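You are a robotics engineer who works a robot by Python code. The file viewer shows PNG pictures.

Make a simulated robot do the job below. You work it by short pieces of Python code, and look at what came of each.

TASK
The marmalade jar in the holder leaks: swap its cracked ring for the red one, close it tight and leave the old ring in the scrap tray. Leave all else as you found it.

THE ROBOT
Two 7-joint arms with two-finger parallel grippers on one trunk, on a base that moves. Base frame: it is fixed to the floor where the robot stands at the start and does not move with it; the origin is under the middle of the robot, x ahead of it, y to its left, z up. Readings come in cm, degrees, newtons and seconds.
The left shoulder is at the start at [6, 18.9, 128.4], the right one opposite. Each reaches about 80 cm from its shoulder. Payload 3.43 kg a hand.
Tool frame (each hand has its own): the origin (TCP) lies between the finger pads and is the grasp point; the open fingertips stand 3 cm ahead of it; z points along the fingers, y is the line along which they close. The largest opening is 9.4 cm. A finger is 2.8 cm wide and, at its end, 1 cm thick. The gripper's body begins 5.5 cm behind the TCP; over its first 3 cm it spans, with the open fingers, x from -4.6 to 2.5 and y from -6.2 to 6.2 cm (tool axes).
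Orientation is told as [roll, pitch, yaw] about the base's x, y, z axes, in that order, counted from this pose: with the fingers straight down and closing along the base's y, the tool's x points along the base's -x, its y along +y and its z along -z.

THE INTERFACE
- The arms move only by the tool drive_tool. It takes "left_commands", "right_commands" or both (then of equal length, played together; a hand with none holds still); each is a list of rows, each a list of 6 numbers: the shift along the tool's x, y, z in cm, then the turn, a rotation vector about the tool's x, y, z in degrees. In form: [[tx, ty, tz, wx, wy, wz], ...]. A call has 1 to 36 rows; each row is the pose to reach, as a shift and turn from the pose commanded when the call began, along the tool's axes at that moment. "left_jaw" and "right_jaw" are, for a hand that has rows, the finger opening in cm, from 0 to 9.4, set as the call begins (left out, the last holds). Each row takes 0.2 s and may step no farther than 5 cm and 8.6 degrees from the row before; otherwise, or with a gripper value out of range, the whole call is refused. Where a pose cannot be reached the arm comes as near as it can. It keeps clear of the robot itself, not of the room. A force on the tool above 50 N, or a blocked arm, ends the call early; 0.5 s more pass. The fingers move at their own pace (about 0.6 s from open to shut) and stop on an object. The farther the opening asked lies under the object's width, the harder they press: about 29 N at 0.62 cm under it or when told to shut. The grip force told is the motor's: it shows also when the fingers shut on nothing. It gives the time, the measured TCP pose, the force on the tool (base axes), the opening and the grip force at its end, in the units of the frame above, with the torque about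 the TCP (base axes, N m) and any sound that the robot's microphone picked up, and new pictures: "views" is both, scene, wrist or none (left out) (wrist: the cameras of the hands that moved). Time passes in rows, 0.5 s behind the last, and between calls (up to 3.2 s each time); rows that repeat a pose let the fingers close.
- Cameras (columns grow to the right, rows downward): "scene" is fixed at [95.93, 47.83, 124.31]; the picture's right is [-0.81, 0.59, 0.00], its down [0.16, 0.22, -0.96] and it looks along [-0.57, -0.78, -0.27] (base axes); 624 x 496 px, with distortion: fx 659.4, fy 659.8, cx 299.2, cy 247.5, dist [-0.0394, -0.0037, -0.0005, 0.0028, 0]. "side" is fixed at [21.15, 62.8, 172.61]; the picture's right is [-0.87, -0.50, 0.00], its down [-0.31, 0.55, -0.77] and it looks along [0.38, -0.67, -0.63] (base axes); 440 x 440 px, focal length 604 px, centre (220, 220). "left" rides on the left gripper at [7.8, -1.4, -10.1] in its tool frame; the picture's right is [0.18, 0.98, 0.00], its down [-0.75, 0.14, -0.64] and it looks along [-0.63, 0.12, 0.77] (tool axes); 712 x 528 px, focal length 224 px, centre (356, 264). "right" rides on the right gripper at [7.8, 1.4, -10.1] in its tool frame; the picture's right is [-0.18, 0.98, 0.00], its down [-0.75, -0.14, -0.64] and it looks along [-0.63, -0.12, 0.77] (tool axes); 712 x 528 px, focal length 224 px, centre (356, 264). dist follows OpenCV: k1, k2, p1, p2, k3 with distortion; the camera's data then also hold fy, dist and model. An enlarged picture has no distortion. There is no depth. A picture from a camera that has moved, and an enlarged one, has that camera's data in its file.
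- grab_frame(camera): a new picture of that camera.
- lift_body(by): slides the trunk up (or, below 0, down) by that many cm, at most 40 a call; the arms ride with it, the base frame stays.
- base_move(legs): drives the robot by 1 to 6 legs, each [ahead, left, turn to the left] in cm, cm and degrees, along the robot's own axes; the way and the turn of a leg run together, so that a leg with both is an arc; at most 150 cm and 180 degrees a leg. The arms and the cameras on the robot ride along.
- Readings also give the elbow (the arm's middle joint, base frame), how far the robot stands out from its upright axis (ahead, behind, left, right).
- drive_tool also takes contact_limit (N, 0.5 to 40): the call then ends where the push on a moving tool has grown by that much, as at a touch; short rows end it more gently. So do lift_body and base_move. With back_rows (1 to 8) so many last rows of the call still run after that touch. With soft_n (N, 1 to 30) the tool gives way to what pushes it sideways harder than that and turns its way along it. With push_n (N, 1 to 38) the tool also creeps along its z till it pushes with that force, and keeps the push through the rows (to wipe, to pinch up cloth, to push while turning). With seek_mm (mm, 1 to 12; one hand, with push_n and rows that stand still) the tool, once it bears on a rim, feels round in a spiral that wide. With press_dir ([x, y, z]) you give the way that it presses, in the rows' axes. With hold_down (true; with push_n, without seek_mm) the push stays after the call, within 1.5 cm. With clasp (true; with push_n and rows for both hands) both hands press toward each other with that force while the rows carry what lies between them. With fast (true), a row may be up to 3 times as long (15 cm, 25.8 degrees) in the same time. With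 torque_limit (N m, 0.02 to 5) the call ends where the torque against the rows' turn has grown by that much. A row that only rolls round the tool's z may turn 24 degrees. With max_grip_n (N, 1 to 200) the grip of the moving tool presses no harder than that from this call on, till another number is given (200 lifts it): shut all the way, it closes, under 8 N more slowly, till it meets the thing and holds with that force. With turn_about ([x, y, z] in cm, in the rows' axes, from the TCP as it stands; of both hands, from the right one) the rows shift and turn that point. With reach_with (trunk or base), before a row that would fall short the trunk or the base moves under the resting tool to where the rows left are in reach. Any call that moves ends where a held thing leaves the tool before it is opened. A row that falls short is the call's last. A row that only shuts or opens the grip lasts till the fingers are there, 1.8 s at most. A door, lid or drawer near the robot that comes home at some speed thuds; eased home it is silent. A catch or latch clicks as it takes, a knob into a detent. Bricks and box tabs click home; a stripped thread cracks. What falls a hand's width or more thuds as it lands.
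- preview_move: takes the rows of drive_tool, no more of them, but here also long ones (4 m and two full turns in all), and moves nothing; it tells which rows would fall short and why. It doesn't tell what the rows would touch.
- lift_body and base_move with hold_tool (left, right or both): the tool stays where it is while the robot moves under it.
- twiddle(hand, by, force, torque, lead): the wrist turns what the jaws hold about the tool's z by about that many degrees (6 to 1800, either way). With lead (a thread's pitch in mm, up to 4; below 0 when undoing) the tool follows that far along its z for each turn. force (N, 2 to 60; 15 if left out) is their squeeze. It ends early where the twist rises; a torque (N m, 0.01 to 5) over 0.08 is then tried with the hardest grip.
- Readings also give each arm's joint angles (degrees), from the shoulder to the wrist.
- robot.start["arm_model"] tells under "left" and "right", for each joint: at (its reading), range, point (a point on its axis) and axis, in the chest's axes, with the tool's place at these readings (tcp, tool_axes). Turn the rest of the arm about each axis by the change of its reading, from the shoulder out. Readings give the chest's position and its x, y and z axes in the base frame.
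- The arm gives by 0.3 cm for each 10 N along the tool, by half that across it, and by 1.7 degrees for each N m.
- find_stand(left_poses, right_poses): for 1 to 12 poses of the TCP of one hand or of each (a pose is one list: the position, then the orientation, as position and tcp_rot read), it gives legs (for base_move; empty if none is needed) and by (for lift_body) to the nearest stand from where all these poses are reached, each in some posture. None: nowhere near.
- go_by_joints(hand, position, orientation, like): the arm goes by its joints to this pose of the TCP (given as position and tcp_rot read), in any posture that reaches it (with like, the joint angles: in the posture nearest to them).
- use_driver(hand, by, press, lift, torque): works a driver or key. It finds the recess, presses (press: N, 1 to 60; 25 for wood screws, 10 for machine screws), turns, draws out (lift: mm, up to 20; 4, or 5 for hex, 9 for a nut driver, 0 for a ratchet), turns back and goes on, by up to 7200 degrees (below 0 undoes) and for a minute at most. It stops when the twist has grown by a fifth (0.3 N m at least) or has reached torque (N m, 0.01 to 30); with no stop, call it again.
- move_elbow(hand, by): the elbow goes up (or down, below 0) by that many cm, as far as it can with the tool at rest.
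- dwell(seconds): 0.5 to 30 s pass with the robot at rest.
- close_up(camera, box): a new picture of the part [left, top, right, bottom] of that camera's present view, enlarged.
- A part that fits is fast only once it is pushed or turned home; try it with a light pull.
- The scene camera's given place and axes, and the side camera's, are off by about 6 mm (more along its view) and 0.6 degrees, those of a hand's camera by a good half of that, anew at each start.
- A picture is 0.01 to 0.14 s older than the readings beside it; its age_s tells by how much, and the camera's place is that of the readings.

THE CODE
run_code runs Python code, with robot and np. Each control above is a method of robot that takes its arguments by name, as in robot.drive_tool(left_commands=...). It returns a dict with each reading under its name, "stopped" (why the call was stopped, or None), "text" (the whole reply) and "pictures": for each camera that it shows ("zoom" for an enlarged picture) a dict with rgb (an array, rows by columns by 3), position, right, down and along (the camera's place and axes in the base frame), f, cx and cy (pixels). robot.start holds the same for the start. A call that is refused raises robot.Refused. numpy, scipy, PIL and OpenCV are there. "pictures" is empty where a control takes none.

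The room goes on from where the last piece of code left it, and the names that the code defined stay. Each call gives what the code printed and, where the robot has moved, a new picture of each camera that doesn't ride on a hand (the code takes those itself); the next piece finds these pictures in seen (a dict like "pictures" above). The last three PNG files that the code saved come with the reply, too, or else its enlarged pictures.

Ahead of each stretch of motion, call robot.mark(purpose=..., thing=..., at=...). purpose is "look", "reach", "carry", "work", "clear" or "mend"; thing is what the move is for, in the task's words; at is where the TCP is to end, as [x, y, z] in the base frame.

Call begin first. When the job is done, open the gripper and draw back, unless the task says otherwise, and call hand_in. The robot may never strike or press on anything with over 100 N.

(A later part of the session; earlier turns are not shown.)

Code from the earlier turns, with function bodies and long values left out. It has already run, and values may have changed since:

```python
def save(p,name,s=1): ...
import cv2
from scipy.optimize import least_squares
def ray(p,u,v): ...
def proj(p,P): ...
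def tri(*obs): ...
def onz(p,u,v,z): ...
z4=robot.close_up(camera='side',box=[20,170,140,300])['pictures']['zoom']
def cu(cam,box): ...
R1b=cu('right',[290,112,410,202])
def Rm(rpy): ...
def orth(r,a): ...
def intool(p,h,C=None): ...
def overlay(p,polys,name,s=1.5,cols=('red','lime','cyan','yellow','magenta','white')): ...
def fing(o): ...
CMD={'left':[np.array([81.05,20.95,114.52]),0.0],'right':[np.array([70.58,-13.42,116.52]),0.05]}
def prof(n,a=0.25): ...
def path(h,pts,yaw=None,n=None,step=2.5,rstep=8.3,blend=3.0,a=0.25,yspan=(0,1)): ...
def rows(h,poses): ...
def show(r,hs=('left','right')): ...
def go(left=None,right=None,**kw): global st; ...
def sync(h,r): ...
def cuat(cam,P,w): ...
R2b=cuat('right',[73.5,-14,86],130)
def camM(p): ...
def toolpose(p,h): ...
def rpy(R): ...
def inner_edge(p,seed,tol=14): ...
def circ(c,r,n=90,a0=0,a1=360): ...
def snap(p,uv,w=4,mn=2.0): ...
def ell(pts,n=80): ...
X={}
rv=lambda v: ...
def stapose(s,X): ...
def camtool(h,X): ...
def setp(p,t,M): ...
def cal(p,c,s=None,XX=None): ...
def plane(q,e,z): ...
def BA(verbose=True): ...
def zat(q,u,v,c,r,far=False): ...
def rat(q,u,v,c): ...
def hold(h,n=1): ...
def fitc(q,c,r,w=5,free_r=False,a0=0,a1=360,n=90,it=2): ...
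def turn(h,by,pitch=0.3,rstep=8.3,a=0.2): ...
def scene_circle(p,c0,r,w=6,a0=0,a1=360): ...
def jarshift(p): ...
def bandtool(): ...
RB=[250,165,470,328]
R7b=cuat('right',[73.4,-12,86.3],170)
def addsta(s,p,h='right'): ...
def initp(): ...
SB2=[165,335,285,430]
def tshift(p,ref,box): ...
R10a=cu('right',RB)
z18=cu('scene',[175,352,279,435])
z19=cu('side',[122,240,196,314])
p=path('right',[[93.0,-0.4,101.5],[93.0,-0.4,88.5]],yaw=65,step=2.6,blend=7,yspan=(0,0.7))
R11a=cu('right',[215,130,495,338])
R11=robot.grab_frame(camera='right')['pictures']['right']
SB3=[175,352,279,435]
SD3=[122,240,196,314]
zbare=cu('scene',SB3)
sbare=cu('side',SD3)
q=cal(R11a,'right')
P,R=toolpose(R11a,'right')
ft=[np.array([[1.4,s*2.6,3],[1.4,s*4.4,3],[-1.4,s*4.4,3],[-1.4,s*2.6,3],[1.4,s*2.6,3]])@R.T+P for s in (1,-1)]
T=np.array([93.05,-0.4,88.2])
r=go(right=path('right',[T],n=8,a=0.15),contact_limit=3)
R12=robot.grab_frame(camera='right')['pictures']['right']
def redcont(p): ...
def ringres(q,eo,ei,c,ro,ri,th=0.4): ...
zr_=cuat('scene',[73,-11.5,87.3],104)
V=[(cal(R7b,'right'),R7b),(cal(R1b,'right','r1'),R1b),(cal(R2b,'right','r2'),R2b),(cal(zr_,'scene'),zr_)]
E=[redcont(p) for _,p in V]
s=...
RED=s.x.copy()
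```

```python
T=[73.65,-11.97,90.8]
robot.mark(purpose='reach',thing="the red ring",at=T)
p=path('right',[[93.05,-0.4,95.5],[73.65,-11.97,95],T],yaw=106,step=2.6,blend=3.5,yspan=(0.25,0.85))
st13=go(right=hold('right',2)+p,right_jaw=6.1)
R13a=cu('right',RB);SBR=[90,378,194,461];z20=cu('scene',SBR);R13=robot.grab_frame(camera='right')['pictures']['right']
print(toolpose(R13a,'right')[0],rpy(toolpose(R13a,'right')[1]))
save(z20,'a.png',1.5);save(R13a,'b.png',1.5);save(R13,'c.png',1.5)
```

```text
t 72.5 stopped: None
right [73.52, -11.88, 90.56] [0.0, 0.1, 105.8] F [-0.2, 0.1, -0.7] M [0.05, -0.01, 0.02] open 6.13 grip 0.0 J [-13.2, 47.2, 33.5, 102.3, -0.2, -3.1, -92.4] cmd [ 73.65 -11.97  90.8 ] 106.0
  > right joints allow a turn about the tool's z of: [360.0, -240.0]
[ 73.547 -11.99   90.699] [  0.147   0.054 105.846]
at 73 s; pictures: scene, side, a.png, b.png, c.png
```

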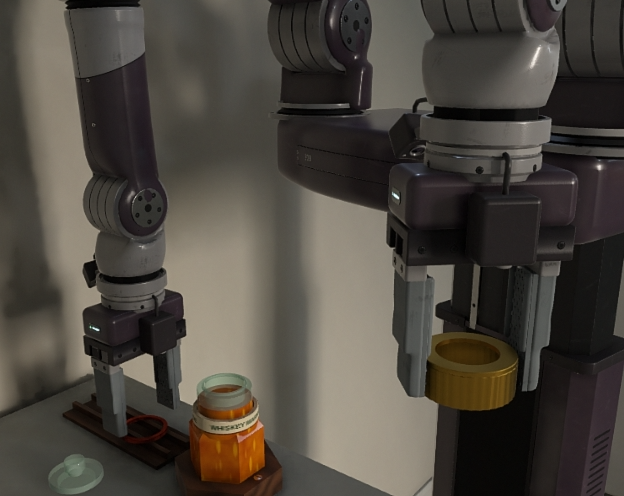

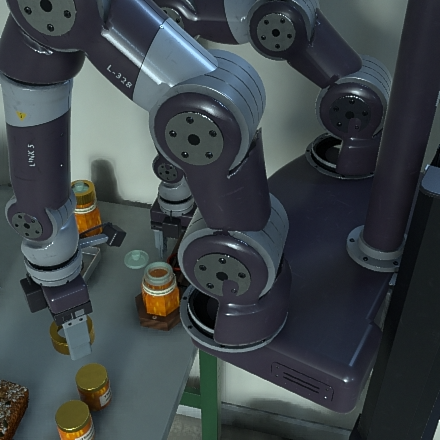

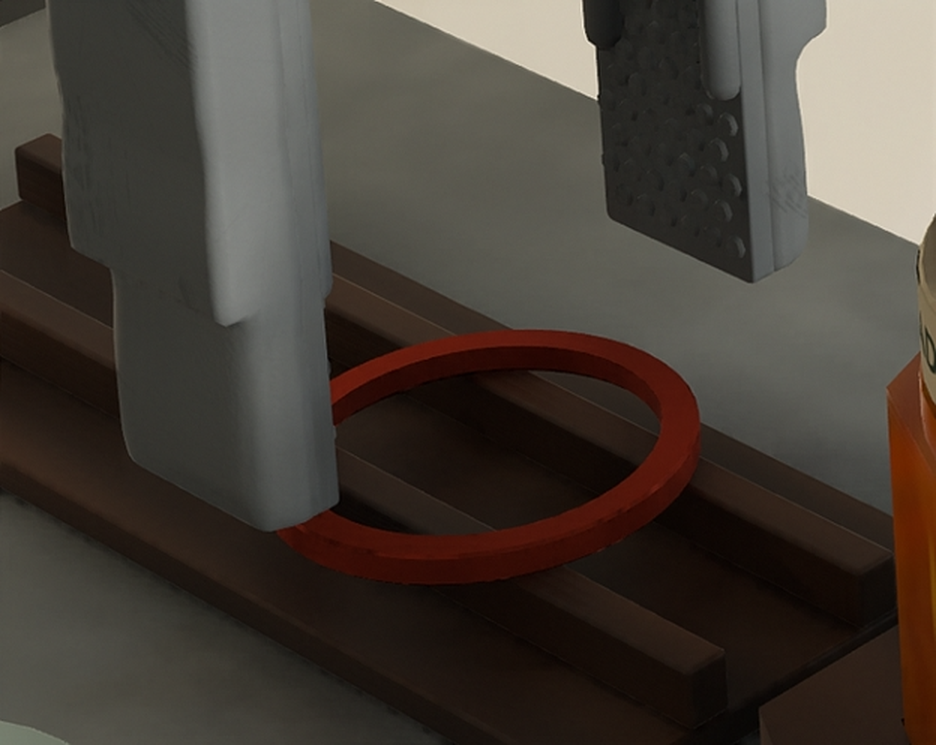

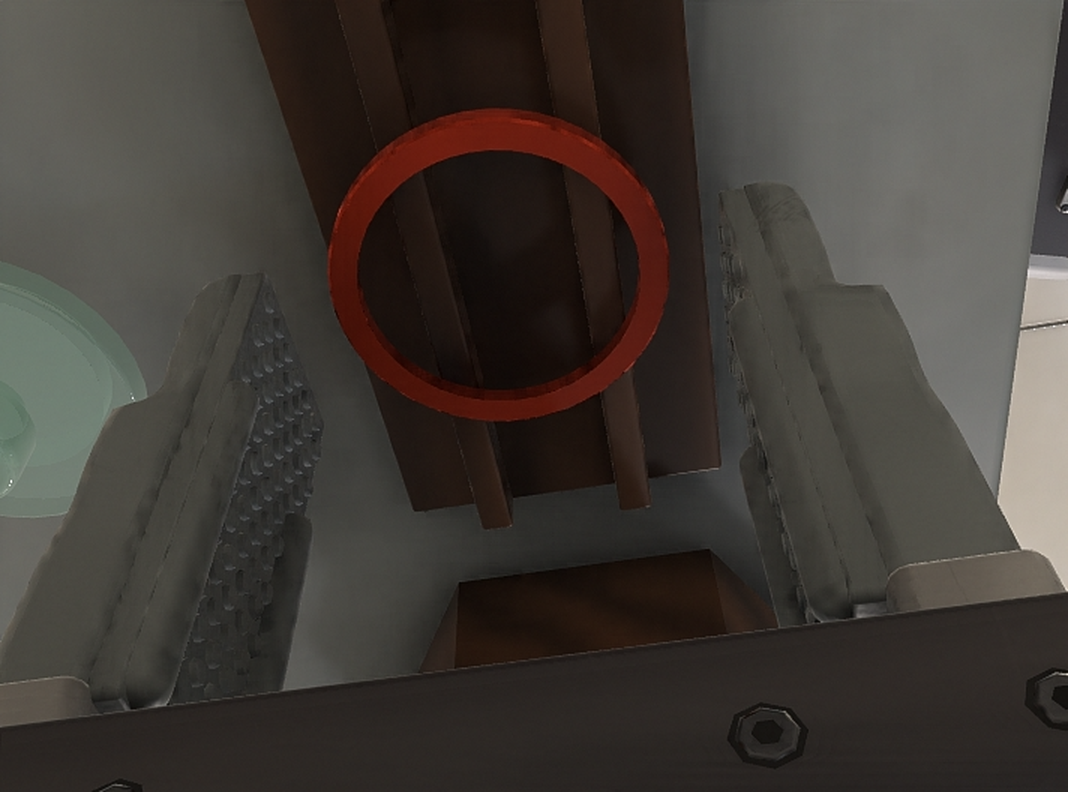

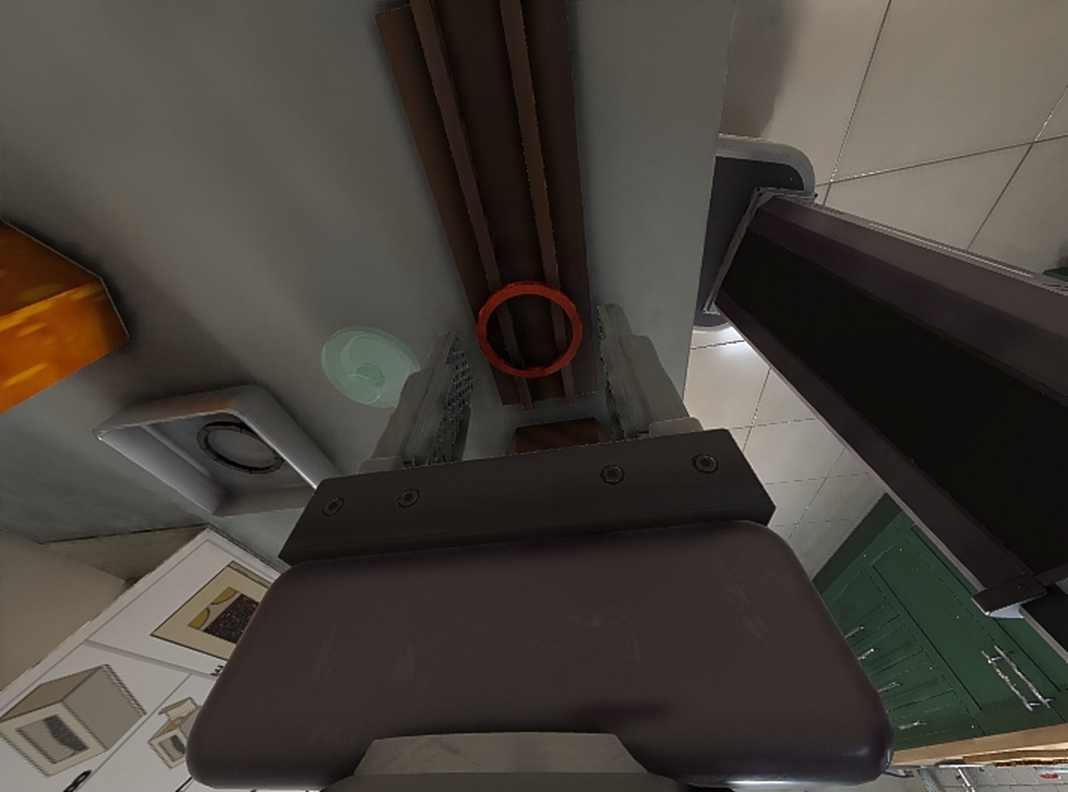

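```python
def silh(q,c,ro,ri,th=0.4,sg=1):
    m=proj(q,np.array(c)-[0,0,sg*th/2])[0];out=[]
    for r_,f in ((ro,np.argmax),(ri,np.argmin)):
        U=np.array([proj(q,circ([c[0],c[1],z],r_,100)) for z in (c[2],c[2]-sg*th)])
        mid=U.mean(0);t=np.gradient(mid,axis=0);nn=np.c_[t[:,1],-t[:,0]];nn*=np.sign(((mid-m)*nn).sum(1))[:,None]
        i=f((U*nn).sum(2),axis=0);out.append(U[i,np.arange(100)])
    return out
def ringres2(q,eo,ei,c,ro,ri,th=0.4,sg=1):
    d=lambda e:np.array([np.linalg.norm(plane(q,e,z)[:,:2]-c[:2],axis=1) for z in (c[2],c[2]-sg*th/2,c[2]-sg*th)])
    return np.r_[d(eo).min(0)-ro,d(ei).max(0)-ri]
def joint_ring(Rp,Sp,c0,corners,op,th=0.37):
    P0,R0_=toolpose(Rp,'right');qs=cal(Sp,'scene');qr0=cal(Rp,'right');w,g,z=X['fing']
    x=np.r_[c0,0,0,0,2.6,2.13]
    def qr(x): q=dict(qr0);q['position']=qr0['position']+x[3:6];return q
    for wd in (7,4,2.5):
        E=[[snap(q,u,w=wd) for u in silh(q,x[:3],x[6],x[7],th)] for q in (qr(x),qs)]
        def f(x):
            o=[ringres2(q,*e,x[:3],x[6],x[7],th)/.05 for q,e in zip((qr(x),qs),E)]+[x[3:6]/.1,(x[6:8]-[2.6,2.13])/.03]
            for sx,sy,u,v in corners: o.append((proj(qs,P0+x[3:6]+R0_@np.array([sx*w,sy*(op/2+g),z]))[0]-[u,v])/1.0)
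            return np.concatenate(o)
        s=least_squares(f,x,loss='cauchy',f_scale=1);x=s.x
    P=P0+x[3:6];print('ring top',x[:3],'r',x[6:],'TCP',P,'in tool',R0_.T@(x[:3]-P),'res',np.median(abs(s.fun))*.05)
    return x,P,qr(x),qs
x,P13,qr_,qs_=joint_ring(R13a,z20,[73.57,-12.0,86.5],[(1,1,609/1.5,218/1.5),(-1,1,753/1.5,283/1.5)],6.12)
RED=x.copy()
overlay(qr_,[circ(x[:3],x[6]),circ(x[:3],x[7])],'a.png');overlay(qs_,[circ(x[:3],x[6]),circ(x[:3],x[7])]+[f@toolpose(R13a,'right')[1].T+P13 for f in fing(6.33)],'b.png')
```

```text
ring top [ 73.649 -11.925  86.591] r [2.589 2.171] TCP [ 73.561 -12.015  90.65 ] in tool [-0.066 -0.119  4.059] res 0.017146282783294442
at 73 s; pictures: a.png, b.png
```

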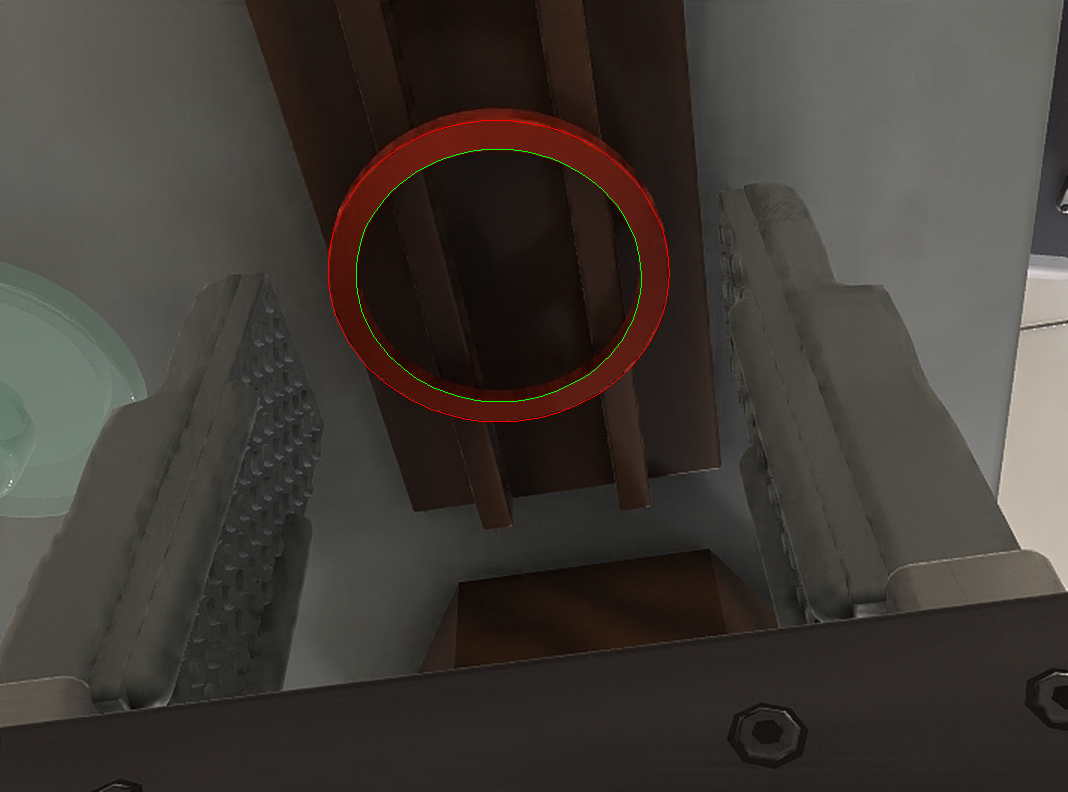

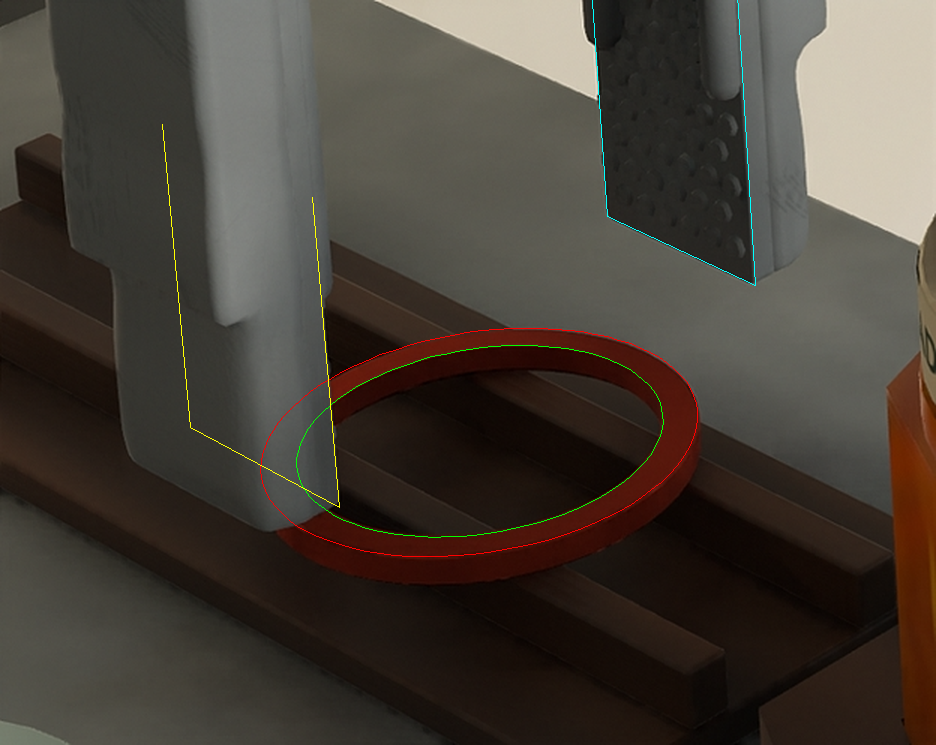

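```python
T=CMD['right'][0]+[0.09,0.06,-1.38]
robot.mark(purpose='reach',thing="the red ring",at=T.tolist())
go(right=path('right',[T],n=3))
st14=go(right=hold('right',2),right_jaw=0,max_grip_n=8)
R14a=cu('right',RB);z21=cu('scene',SBR)
d,s_=tshift(z21,z20,(470,130,535,192));print(d,s_)
x,P14,qr_,qs_=joint_ring(R14a,z21,RED[:3],[(-1,1,753/1.5+d[0],283/1.5+d[1])],st14['right_opening'])
overlay(qr_,[circ(x[:3],x[6]),circ(x[:3],x[7])],'a.png');overlay(qs_,[circ(x[:3],x[6]),circ(x[:3],x[7])]+[f@toolpose(R14a,'right')[1].T+P14 for f in fing(st14['right_opening']+.21)],'b.png')
```

```text
t 73.6 stopped: None
right [73.63, -12.04, 89.45] [0.0, 0.1, 105.8] F [0.3, -0.6, 0.2] M [0.03, 0.01, -0.01] open 6.13 grip 0.0 J [-13.2, 49.7, 33.9, 100.2, -0.2, -3.8, -92.5] cmd [ 73.74 -11.91  89.42] 106.0
  > right joints allow a turn about the tool's z of: [360.0, -240.0]
t 75.3 stopped: None
right [73.58, -12.03, 89.46] [0.4, 0.0, 105.9] F [0.3, 0.3, -0.3] M [0.01, 0.0, -0.01] open 5.15 grip 5.5 J [-13.2, 49.7, 33.8, 100.1, -0.1, -3.5, -92.5] cmd [ 73.74 -11.91  89.42] 106.0
  > left_mean force: [0.22, -0.11, -0.05]
  > right_mean force: [0.02, -0.13, -0.03]
  > right joints allow a turn about the tool's z of: [360.0, -240.0]
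[-429   26] 0.87
ring top [ 73.498 -12.035  86.532] r [2.586 2.168] TCP [ 73.531 -12.084  89.219] in tool [-0.054  0.004  2.687] res 0.017816339665331027
at 75 s; pictures: scene, side, a.png, b.png
```

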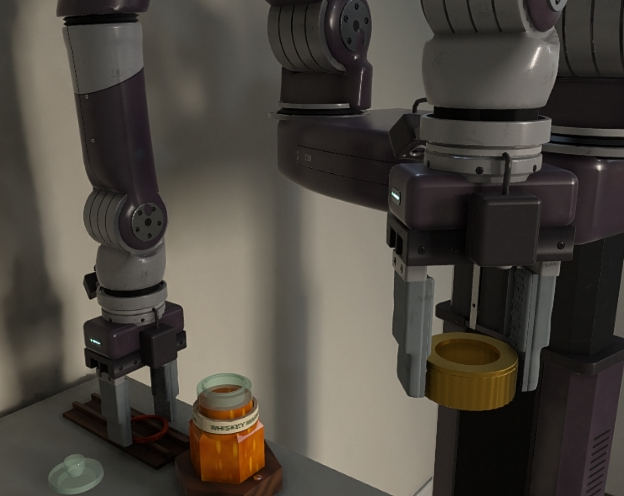

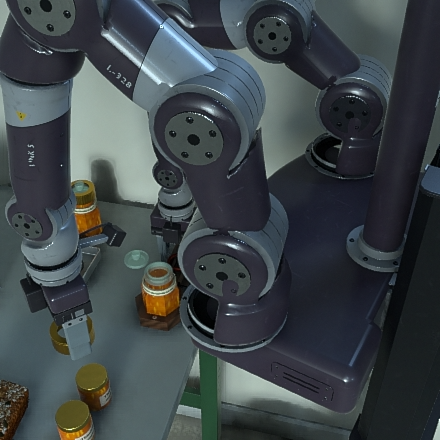

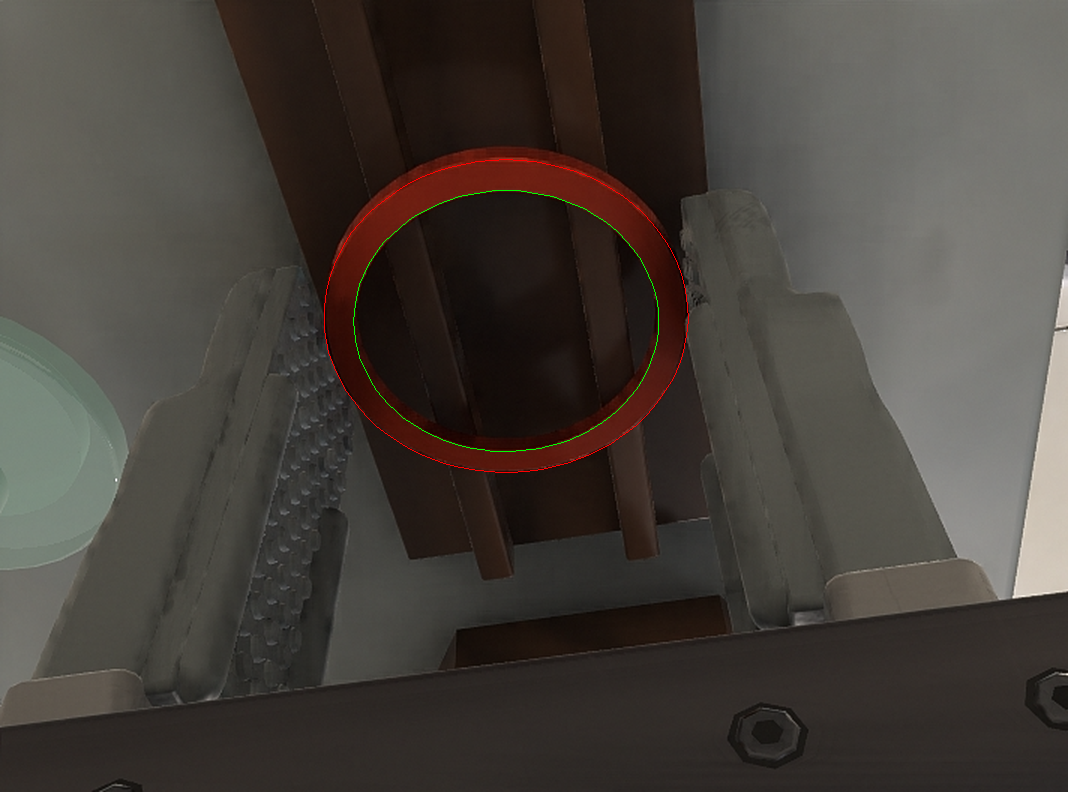

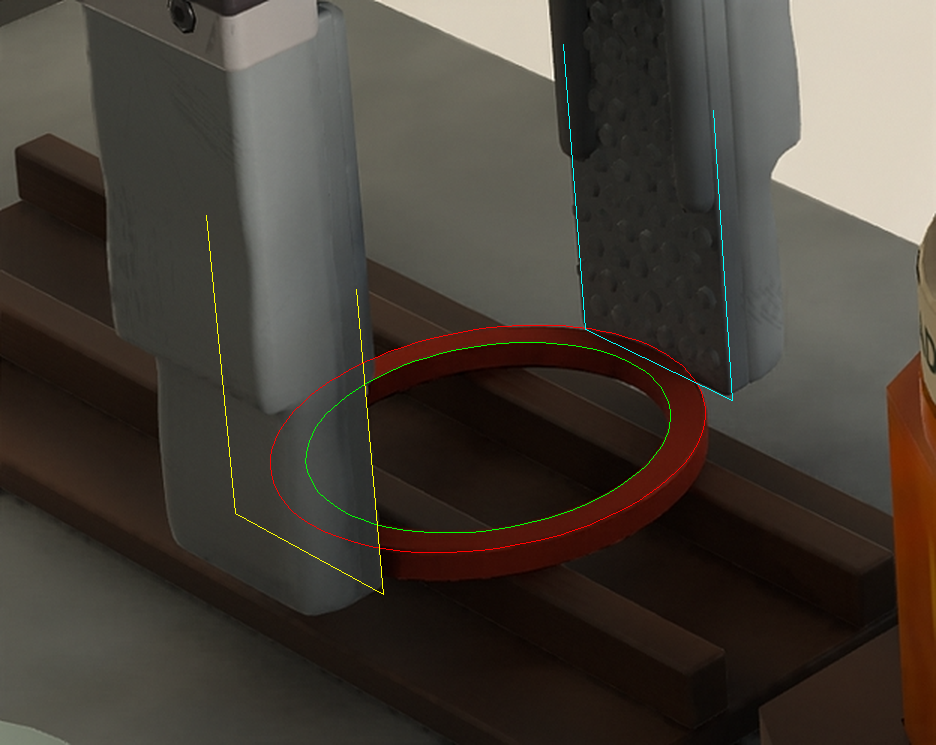

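```python
T=[70.17,0.0,99.3]
robot.mark(purpose='carry',thing="the red ring",at=[70.1,0,98.55])
P=CMD['right'][0]
st15=go(right=path('right',[[P[0],P[1],101.8],[T[0],T[1],101.8],T],step=2.4,blend=5))
RB2=[285,172,425,276]
R15a=cu('right',RB2);R15b=cu('right',RB);z22=cu('scene',SB3);s22=cu('side',SD3)
print(toolpose(R15a,'right')[0],rpy(toolpose(R15a,'right')[1]))
x,P15,qr_,qs_=joint_ring(R15b,z22,[70.03,0.0,96.55],[],5.15)
save(R15a,'a.png',1.5);overlay(qs_,[circ(x[:3],x[6]),circ(x[:3],x[7])],'b.png',2);save(s22,'c.png',2)
```

```text
t 78.6 stopped: None
right [69.98, -0.06, 99.16] [0.4, 0.0, 105.9] F [0.6, 0.4, 1.2] M [0.0, 0.0, -0.03] open 5.15 grip 5.7 J [-36.2, 29.3, 36.5, 104.0, 0.5, 10.4, -70.1] cmd [70.17  0.   99.3 ] 106.0
  > right joints allow a turn about the tool's z of: [240.0, -100.0]
[69.942 -0.117 99.137] [  0.325   0.04  105.878]
ring top [69.941 -0.06  96.383] r [2.584 2.175] TCP [69.975 -0.122 99.098] in tool [-0.071  0.     2.715] res 0.019326205913032357
at 79 s; pictures: scene, side, a.png, b.png, c.png
```

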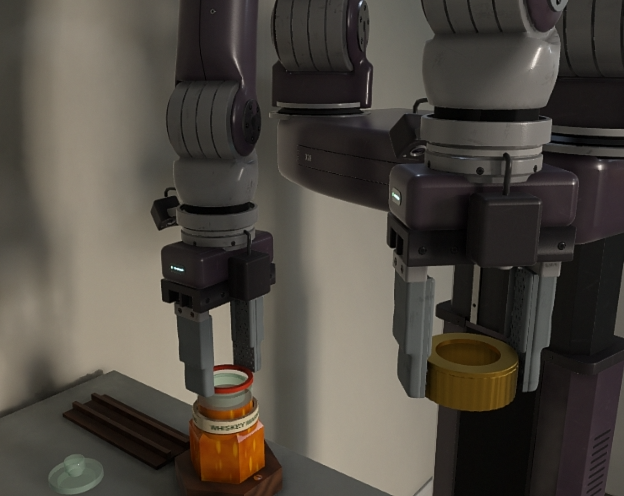

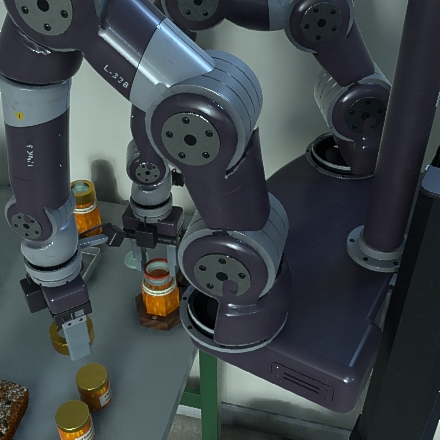

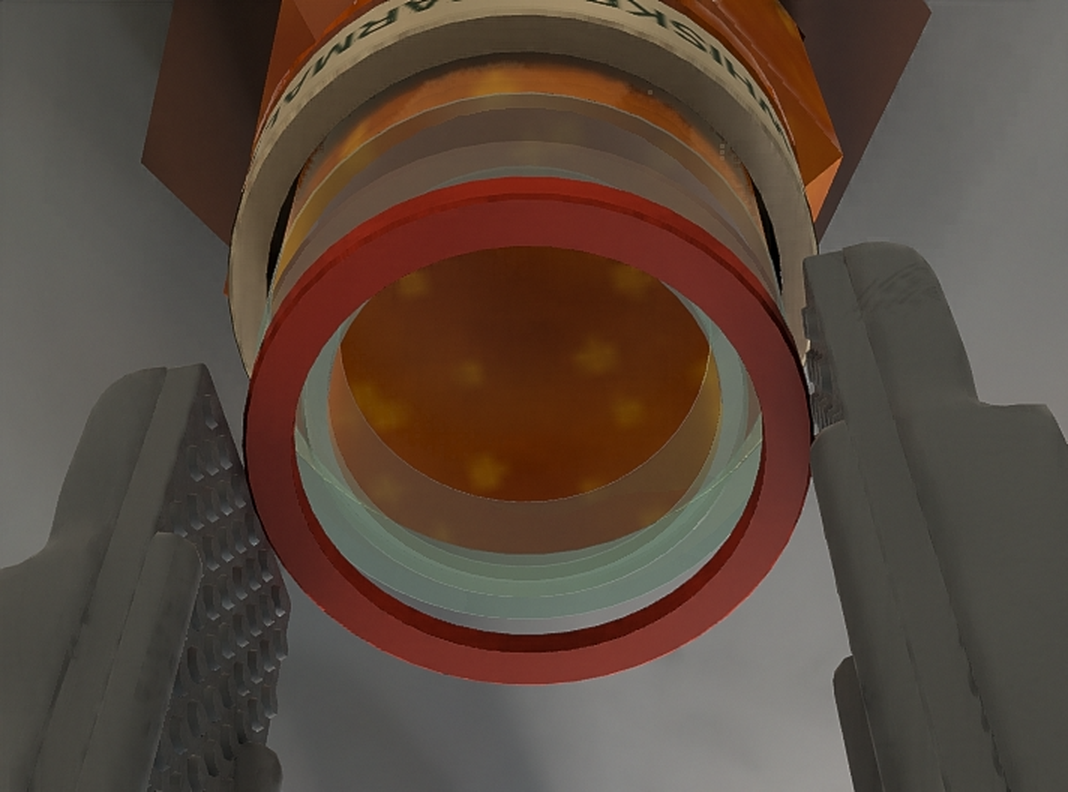

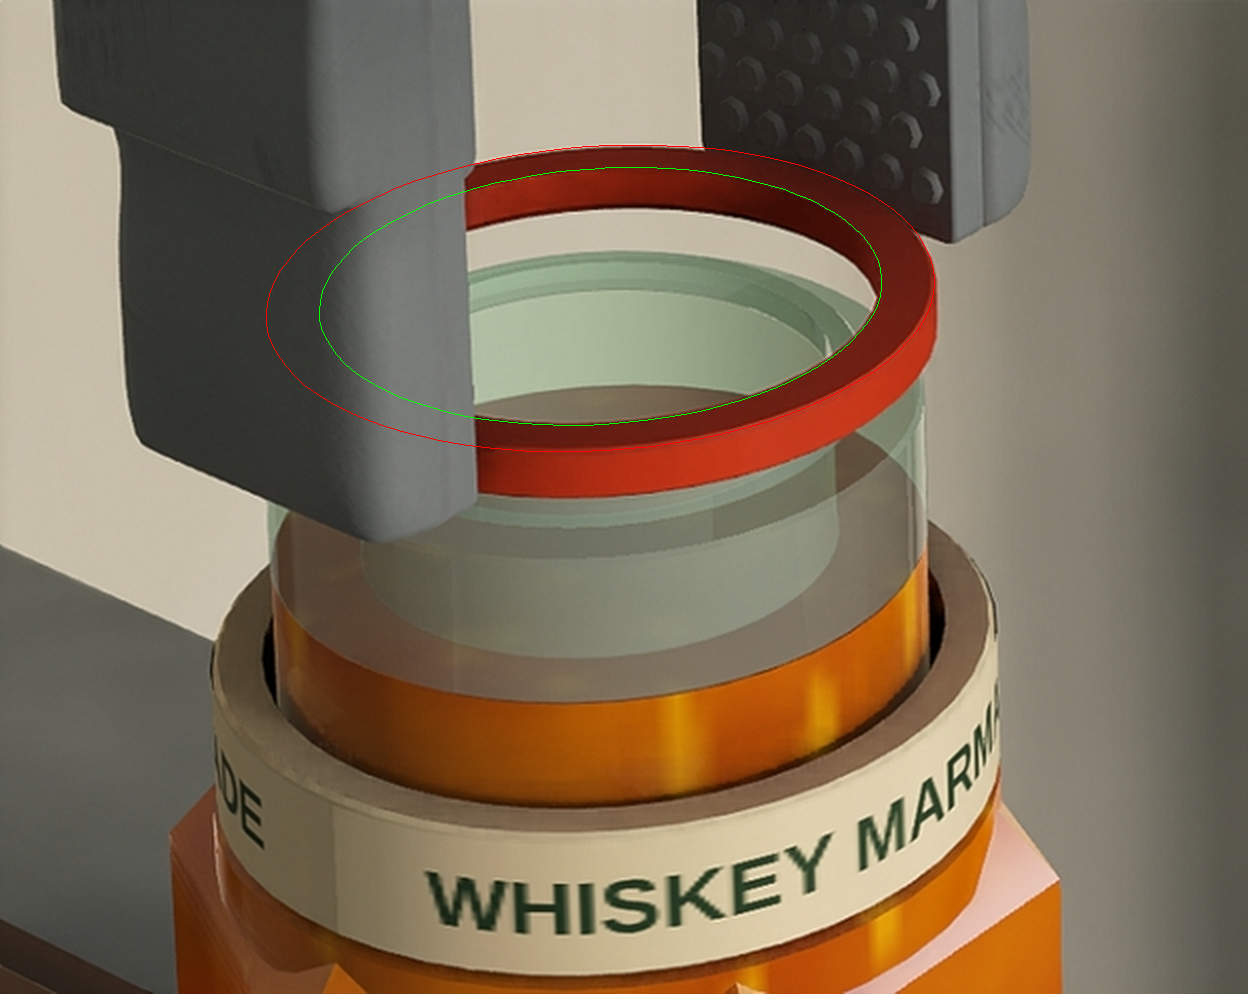

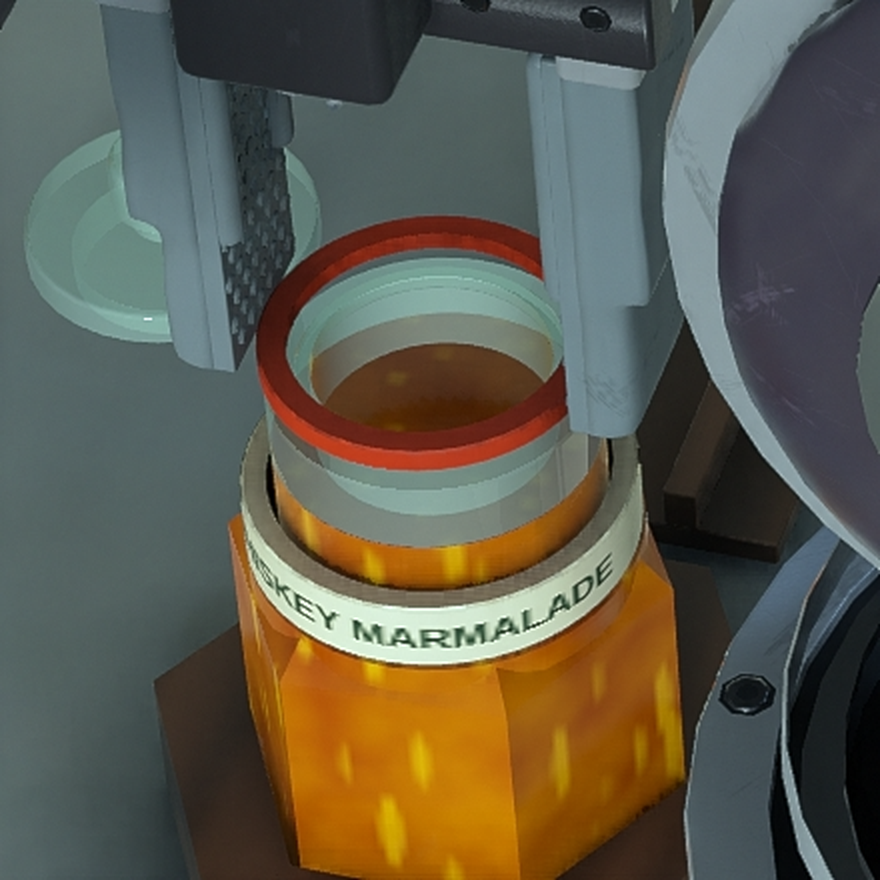

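```python
def multi_circle(qs,c,r,ws=(3,2),free_r=True):
    x=np.r_[c,r]
    for w in ws:
        E=[snap(q,proj(q,circ(x[:3],x[3],140)),w=w,mn=1.2) for q in qs]
        s=least_squares(lambda x:np.concatenate([np.linalg.norm(plane(q,e,x[2])[:,:2]-x[:2],axis=1)-x[3] for q,e in zip(qs,E)]+[[(x[3]-r)*(0.01 if free_r else 100)]]),x,loss='cauchy',f_scale=.03);x=s.x
    return x,np.median(abs(s.fun))
def multi_ring(qs,c,ro=2.585,ri=2.17,th=0.37,ws=(5,3,2)):
    x=np.array(c,float)
    for w in ws:
        E=[[snap(q,u,w=w) for u in silh(q,x,ro,ri,th)] for q in qs]
        s=least_squares(lambda x:np.concatenate([ringres2(q,*e,x,ro,ri,th) for q,e in zip(qs,E)]),x,loss='cauchy',f_scale=.03);x=s.x
    return x,np.median(abs(s.fun))
qa,qb=cal(zbare,'scene'),cal(sbare,'side')
RIM,res=multi_circle([qa,qb],[70.02,-0.03,95.48],2.56,ws=(5,3,2));print('rim',RIM,res)
print('ring',multi_ring([cal(z22,'scene'),cal(s22,'side')],x[:3]))
qh=cal(R15a,'right');qh['position']=qr_['position']
print('rim by hand cam + scene',multi_circle([qa,qh],RIM[:3],2.56,ws=(5,3,2)))
print('lip',rat(qa,324/2,412/2,RIM[:2]),rat(qa,864/2,375/2,RIM[:2]))
cs=[circ(RIM[:3],RIM[3]),circ(RIM[:3],2.09)]
overlay(qa,cs,'a.png',2);overlay(qb,cs,'b.png',2);overlay(qh,cs,'c.png',1.5)
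```

```text
rim [70.034 -0.033 95.499  2.523] 0.012758947938272591
ring (array([70.   ,  0.063, 96.449]), np.float64(0.0167467623122044))
rim by hand cam + scene (array([70.059, -0.016, 95.516,  2.522]), np.float64(0.005611397650208794))
lip (np.float64(2.106), np.float64(95.58)) (np.float64(2.081), np.float64(95.61))
at 79 s; pictures: a.png, b.png, c.png
```

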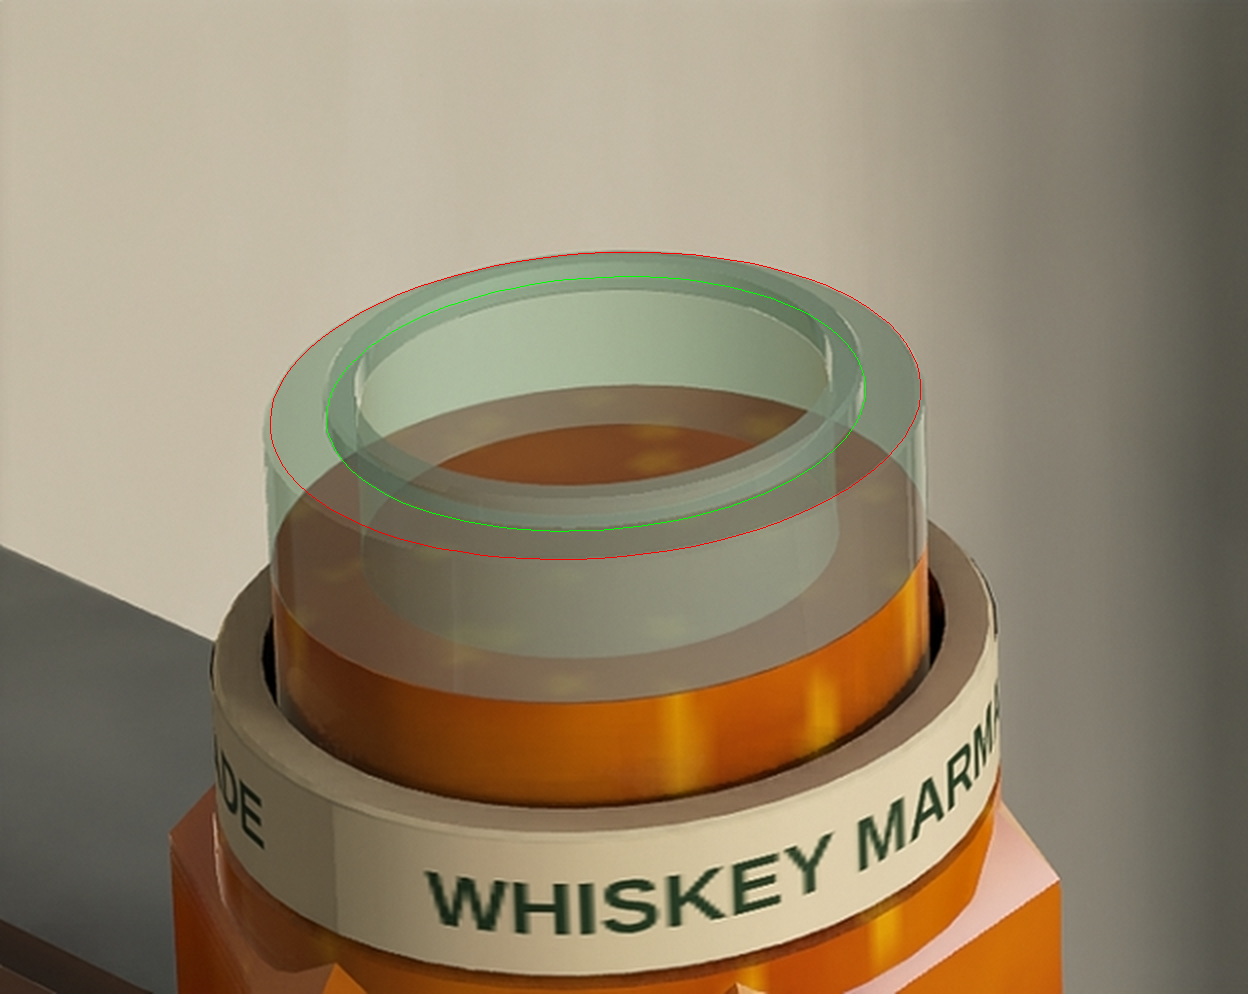

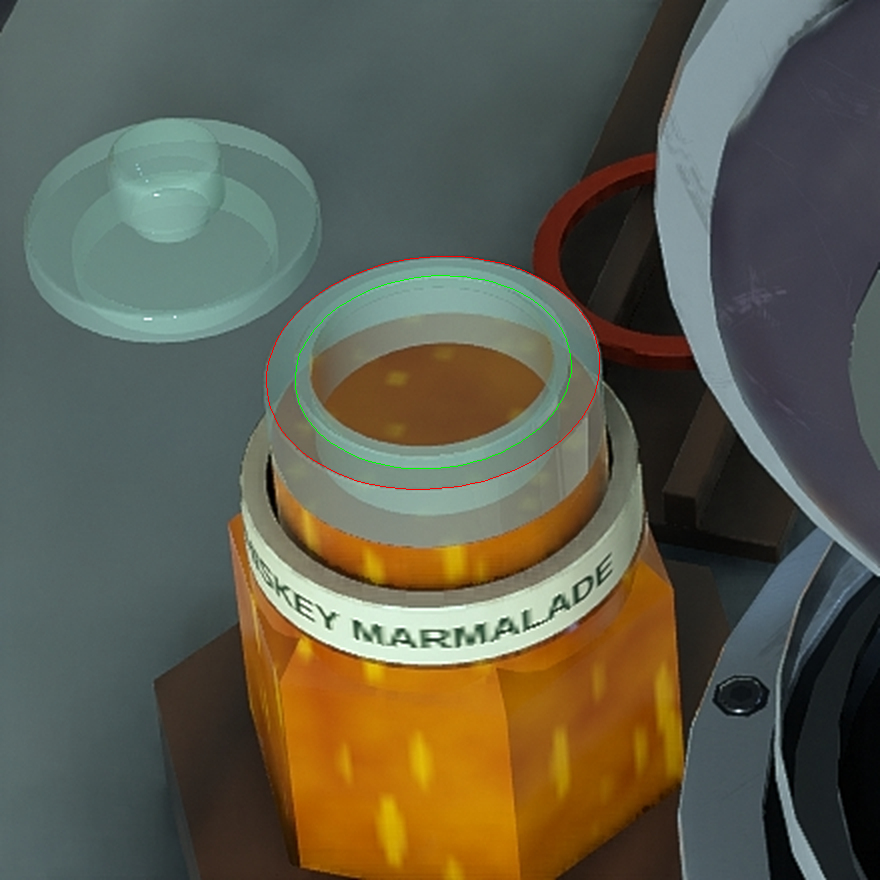

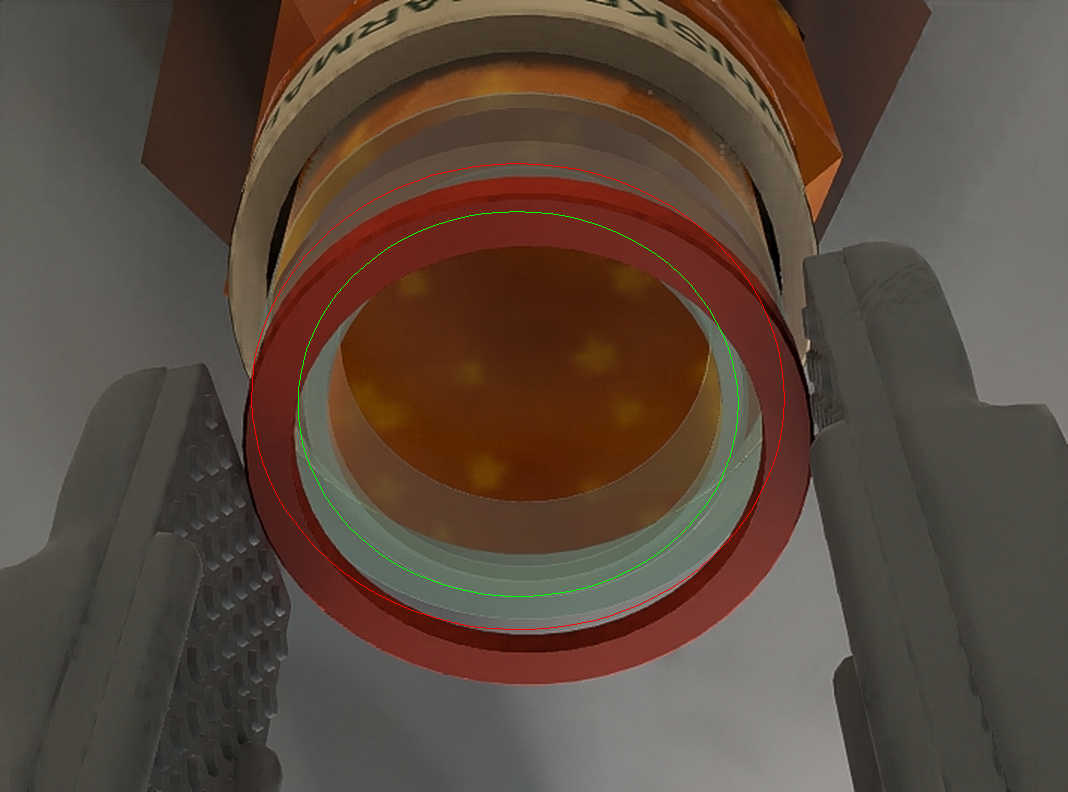

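```python
def ringnow(c):
    global z22,s22
    z22=cu('scene',SB3);s22=cu('side',SD3);c,res=multi_ring([cal(z22,'scene'),cal(s22,'side')],c,ws=(7,4,2));print('ring',c,'off',c-RIM[:3],round(res,3));return c
robot.mark(purpose='carry',thing="the red ring",at=[70.05,-0.1,98.6])
go(right=path('right',[CMD['right'][0]+[0.045,-0.10,-0.25]],n=2))
c=ringnow([70.03,-0.03,96.2])
d=np.r_[RIM[:2]-c[:2],95.87-c[2]-0.04]
if np.linalg.norm(d[:2])<0.1:
    P=CMD['right'][0];T=P+d
    r=go(right=[(P+d*[1,1,.3],106.),(P+d*[1,1,.7],106.),(T,106.)])
    c=ringnow([70.03,-0.03,95.88])
R16a=cu('right',RB2)
save(R16a,'a.png',1.5);save(z22,'b.png',2);save(s22,'c.png',2)
```

```text
t 79.3 stopped: None
right [70.03, -0.07, 98.97] [0.4, 0.0, 105.9] F [-0.5, -0.2, -0.2] M [0.02, -0.01, -0.02] open 5.15 grip 5.6 J [-36.0, 29.6, 36.7, 103.8, 0.6, 10.2, -70.5] cmd [70.22 -0.1  99.05] 106.0
  > right joints allow a turn about the tool's z of: [240.0, -100.0]
ring [70.061 -0.036 96.258] off [ 0.027 -0.004  0.759] 0.017
t 80.0 stopped: None
right [70.09, -0.14, 98.69] [0.4, 0.0, 105.8] F [-0.9, 1.9, 2.9] M [0.03, 0.13, -0.03] open 5.15 grip 5.8 J [-36.0, 30.2, 36.9, 103.4, 0.6, 9.8, -70.4] cmd [70.19 -0.1  98.62] 106.0
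  > right joints allow a turn about the tool's z of: [240.0, -100.0]
ring [70.037 -0.041 95.899] off [ 0.003 -0.008  0.401] 0.018
at 80 s; pictures: scene, side, a.png, b.png, c.png
```

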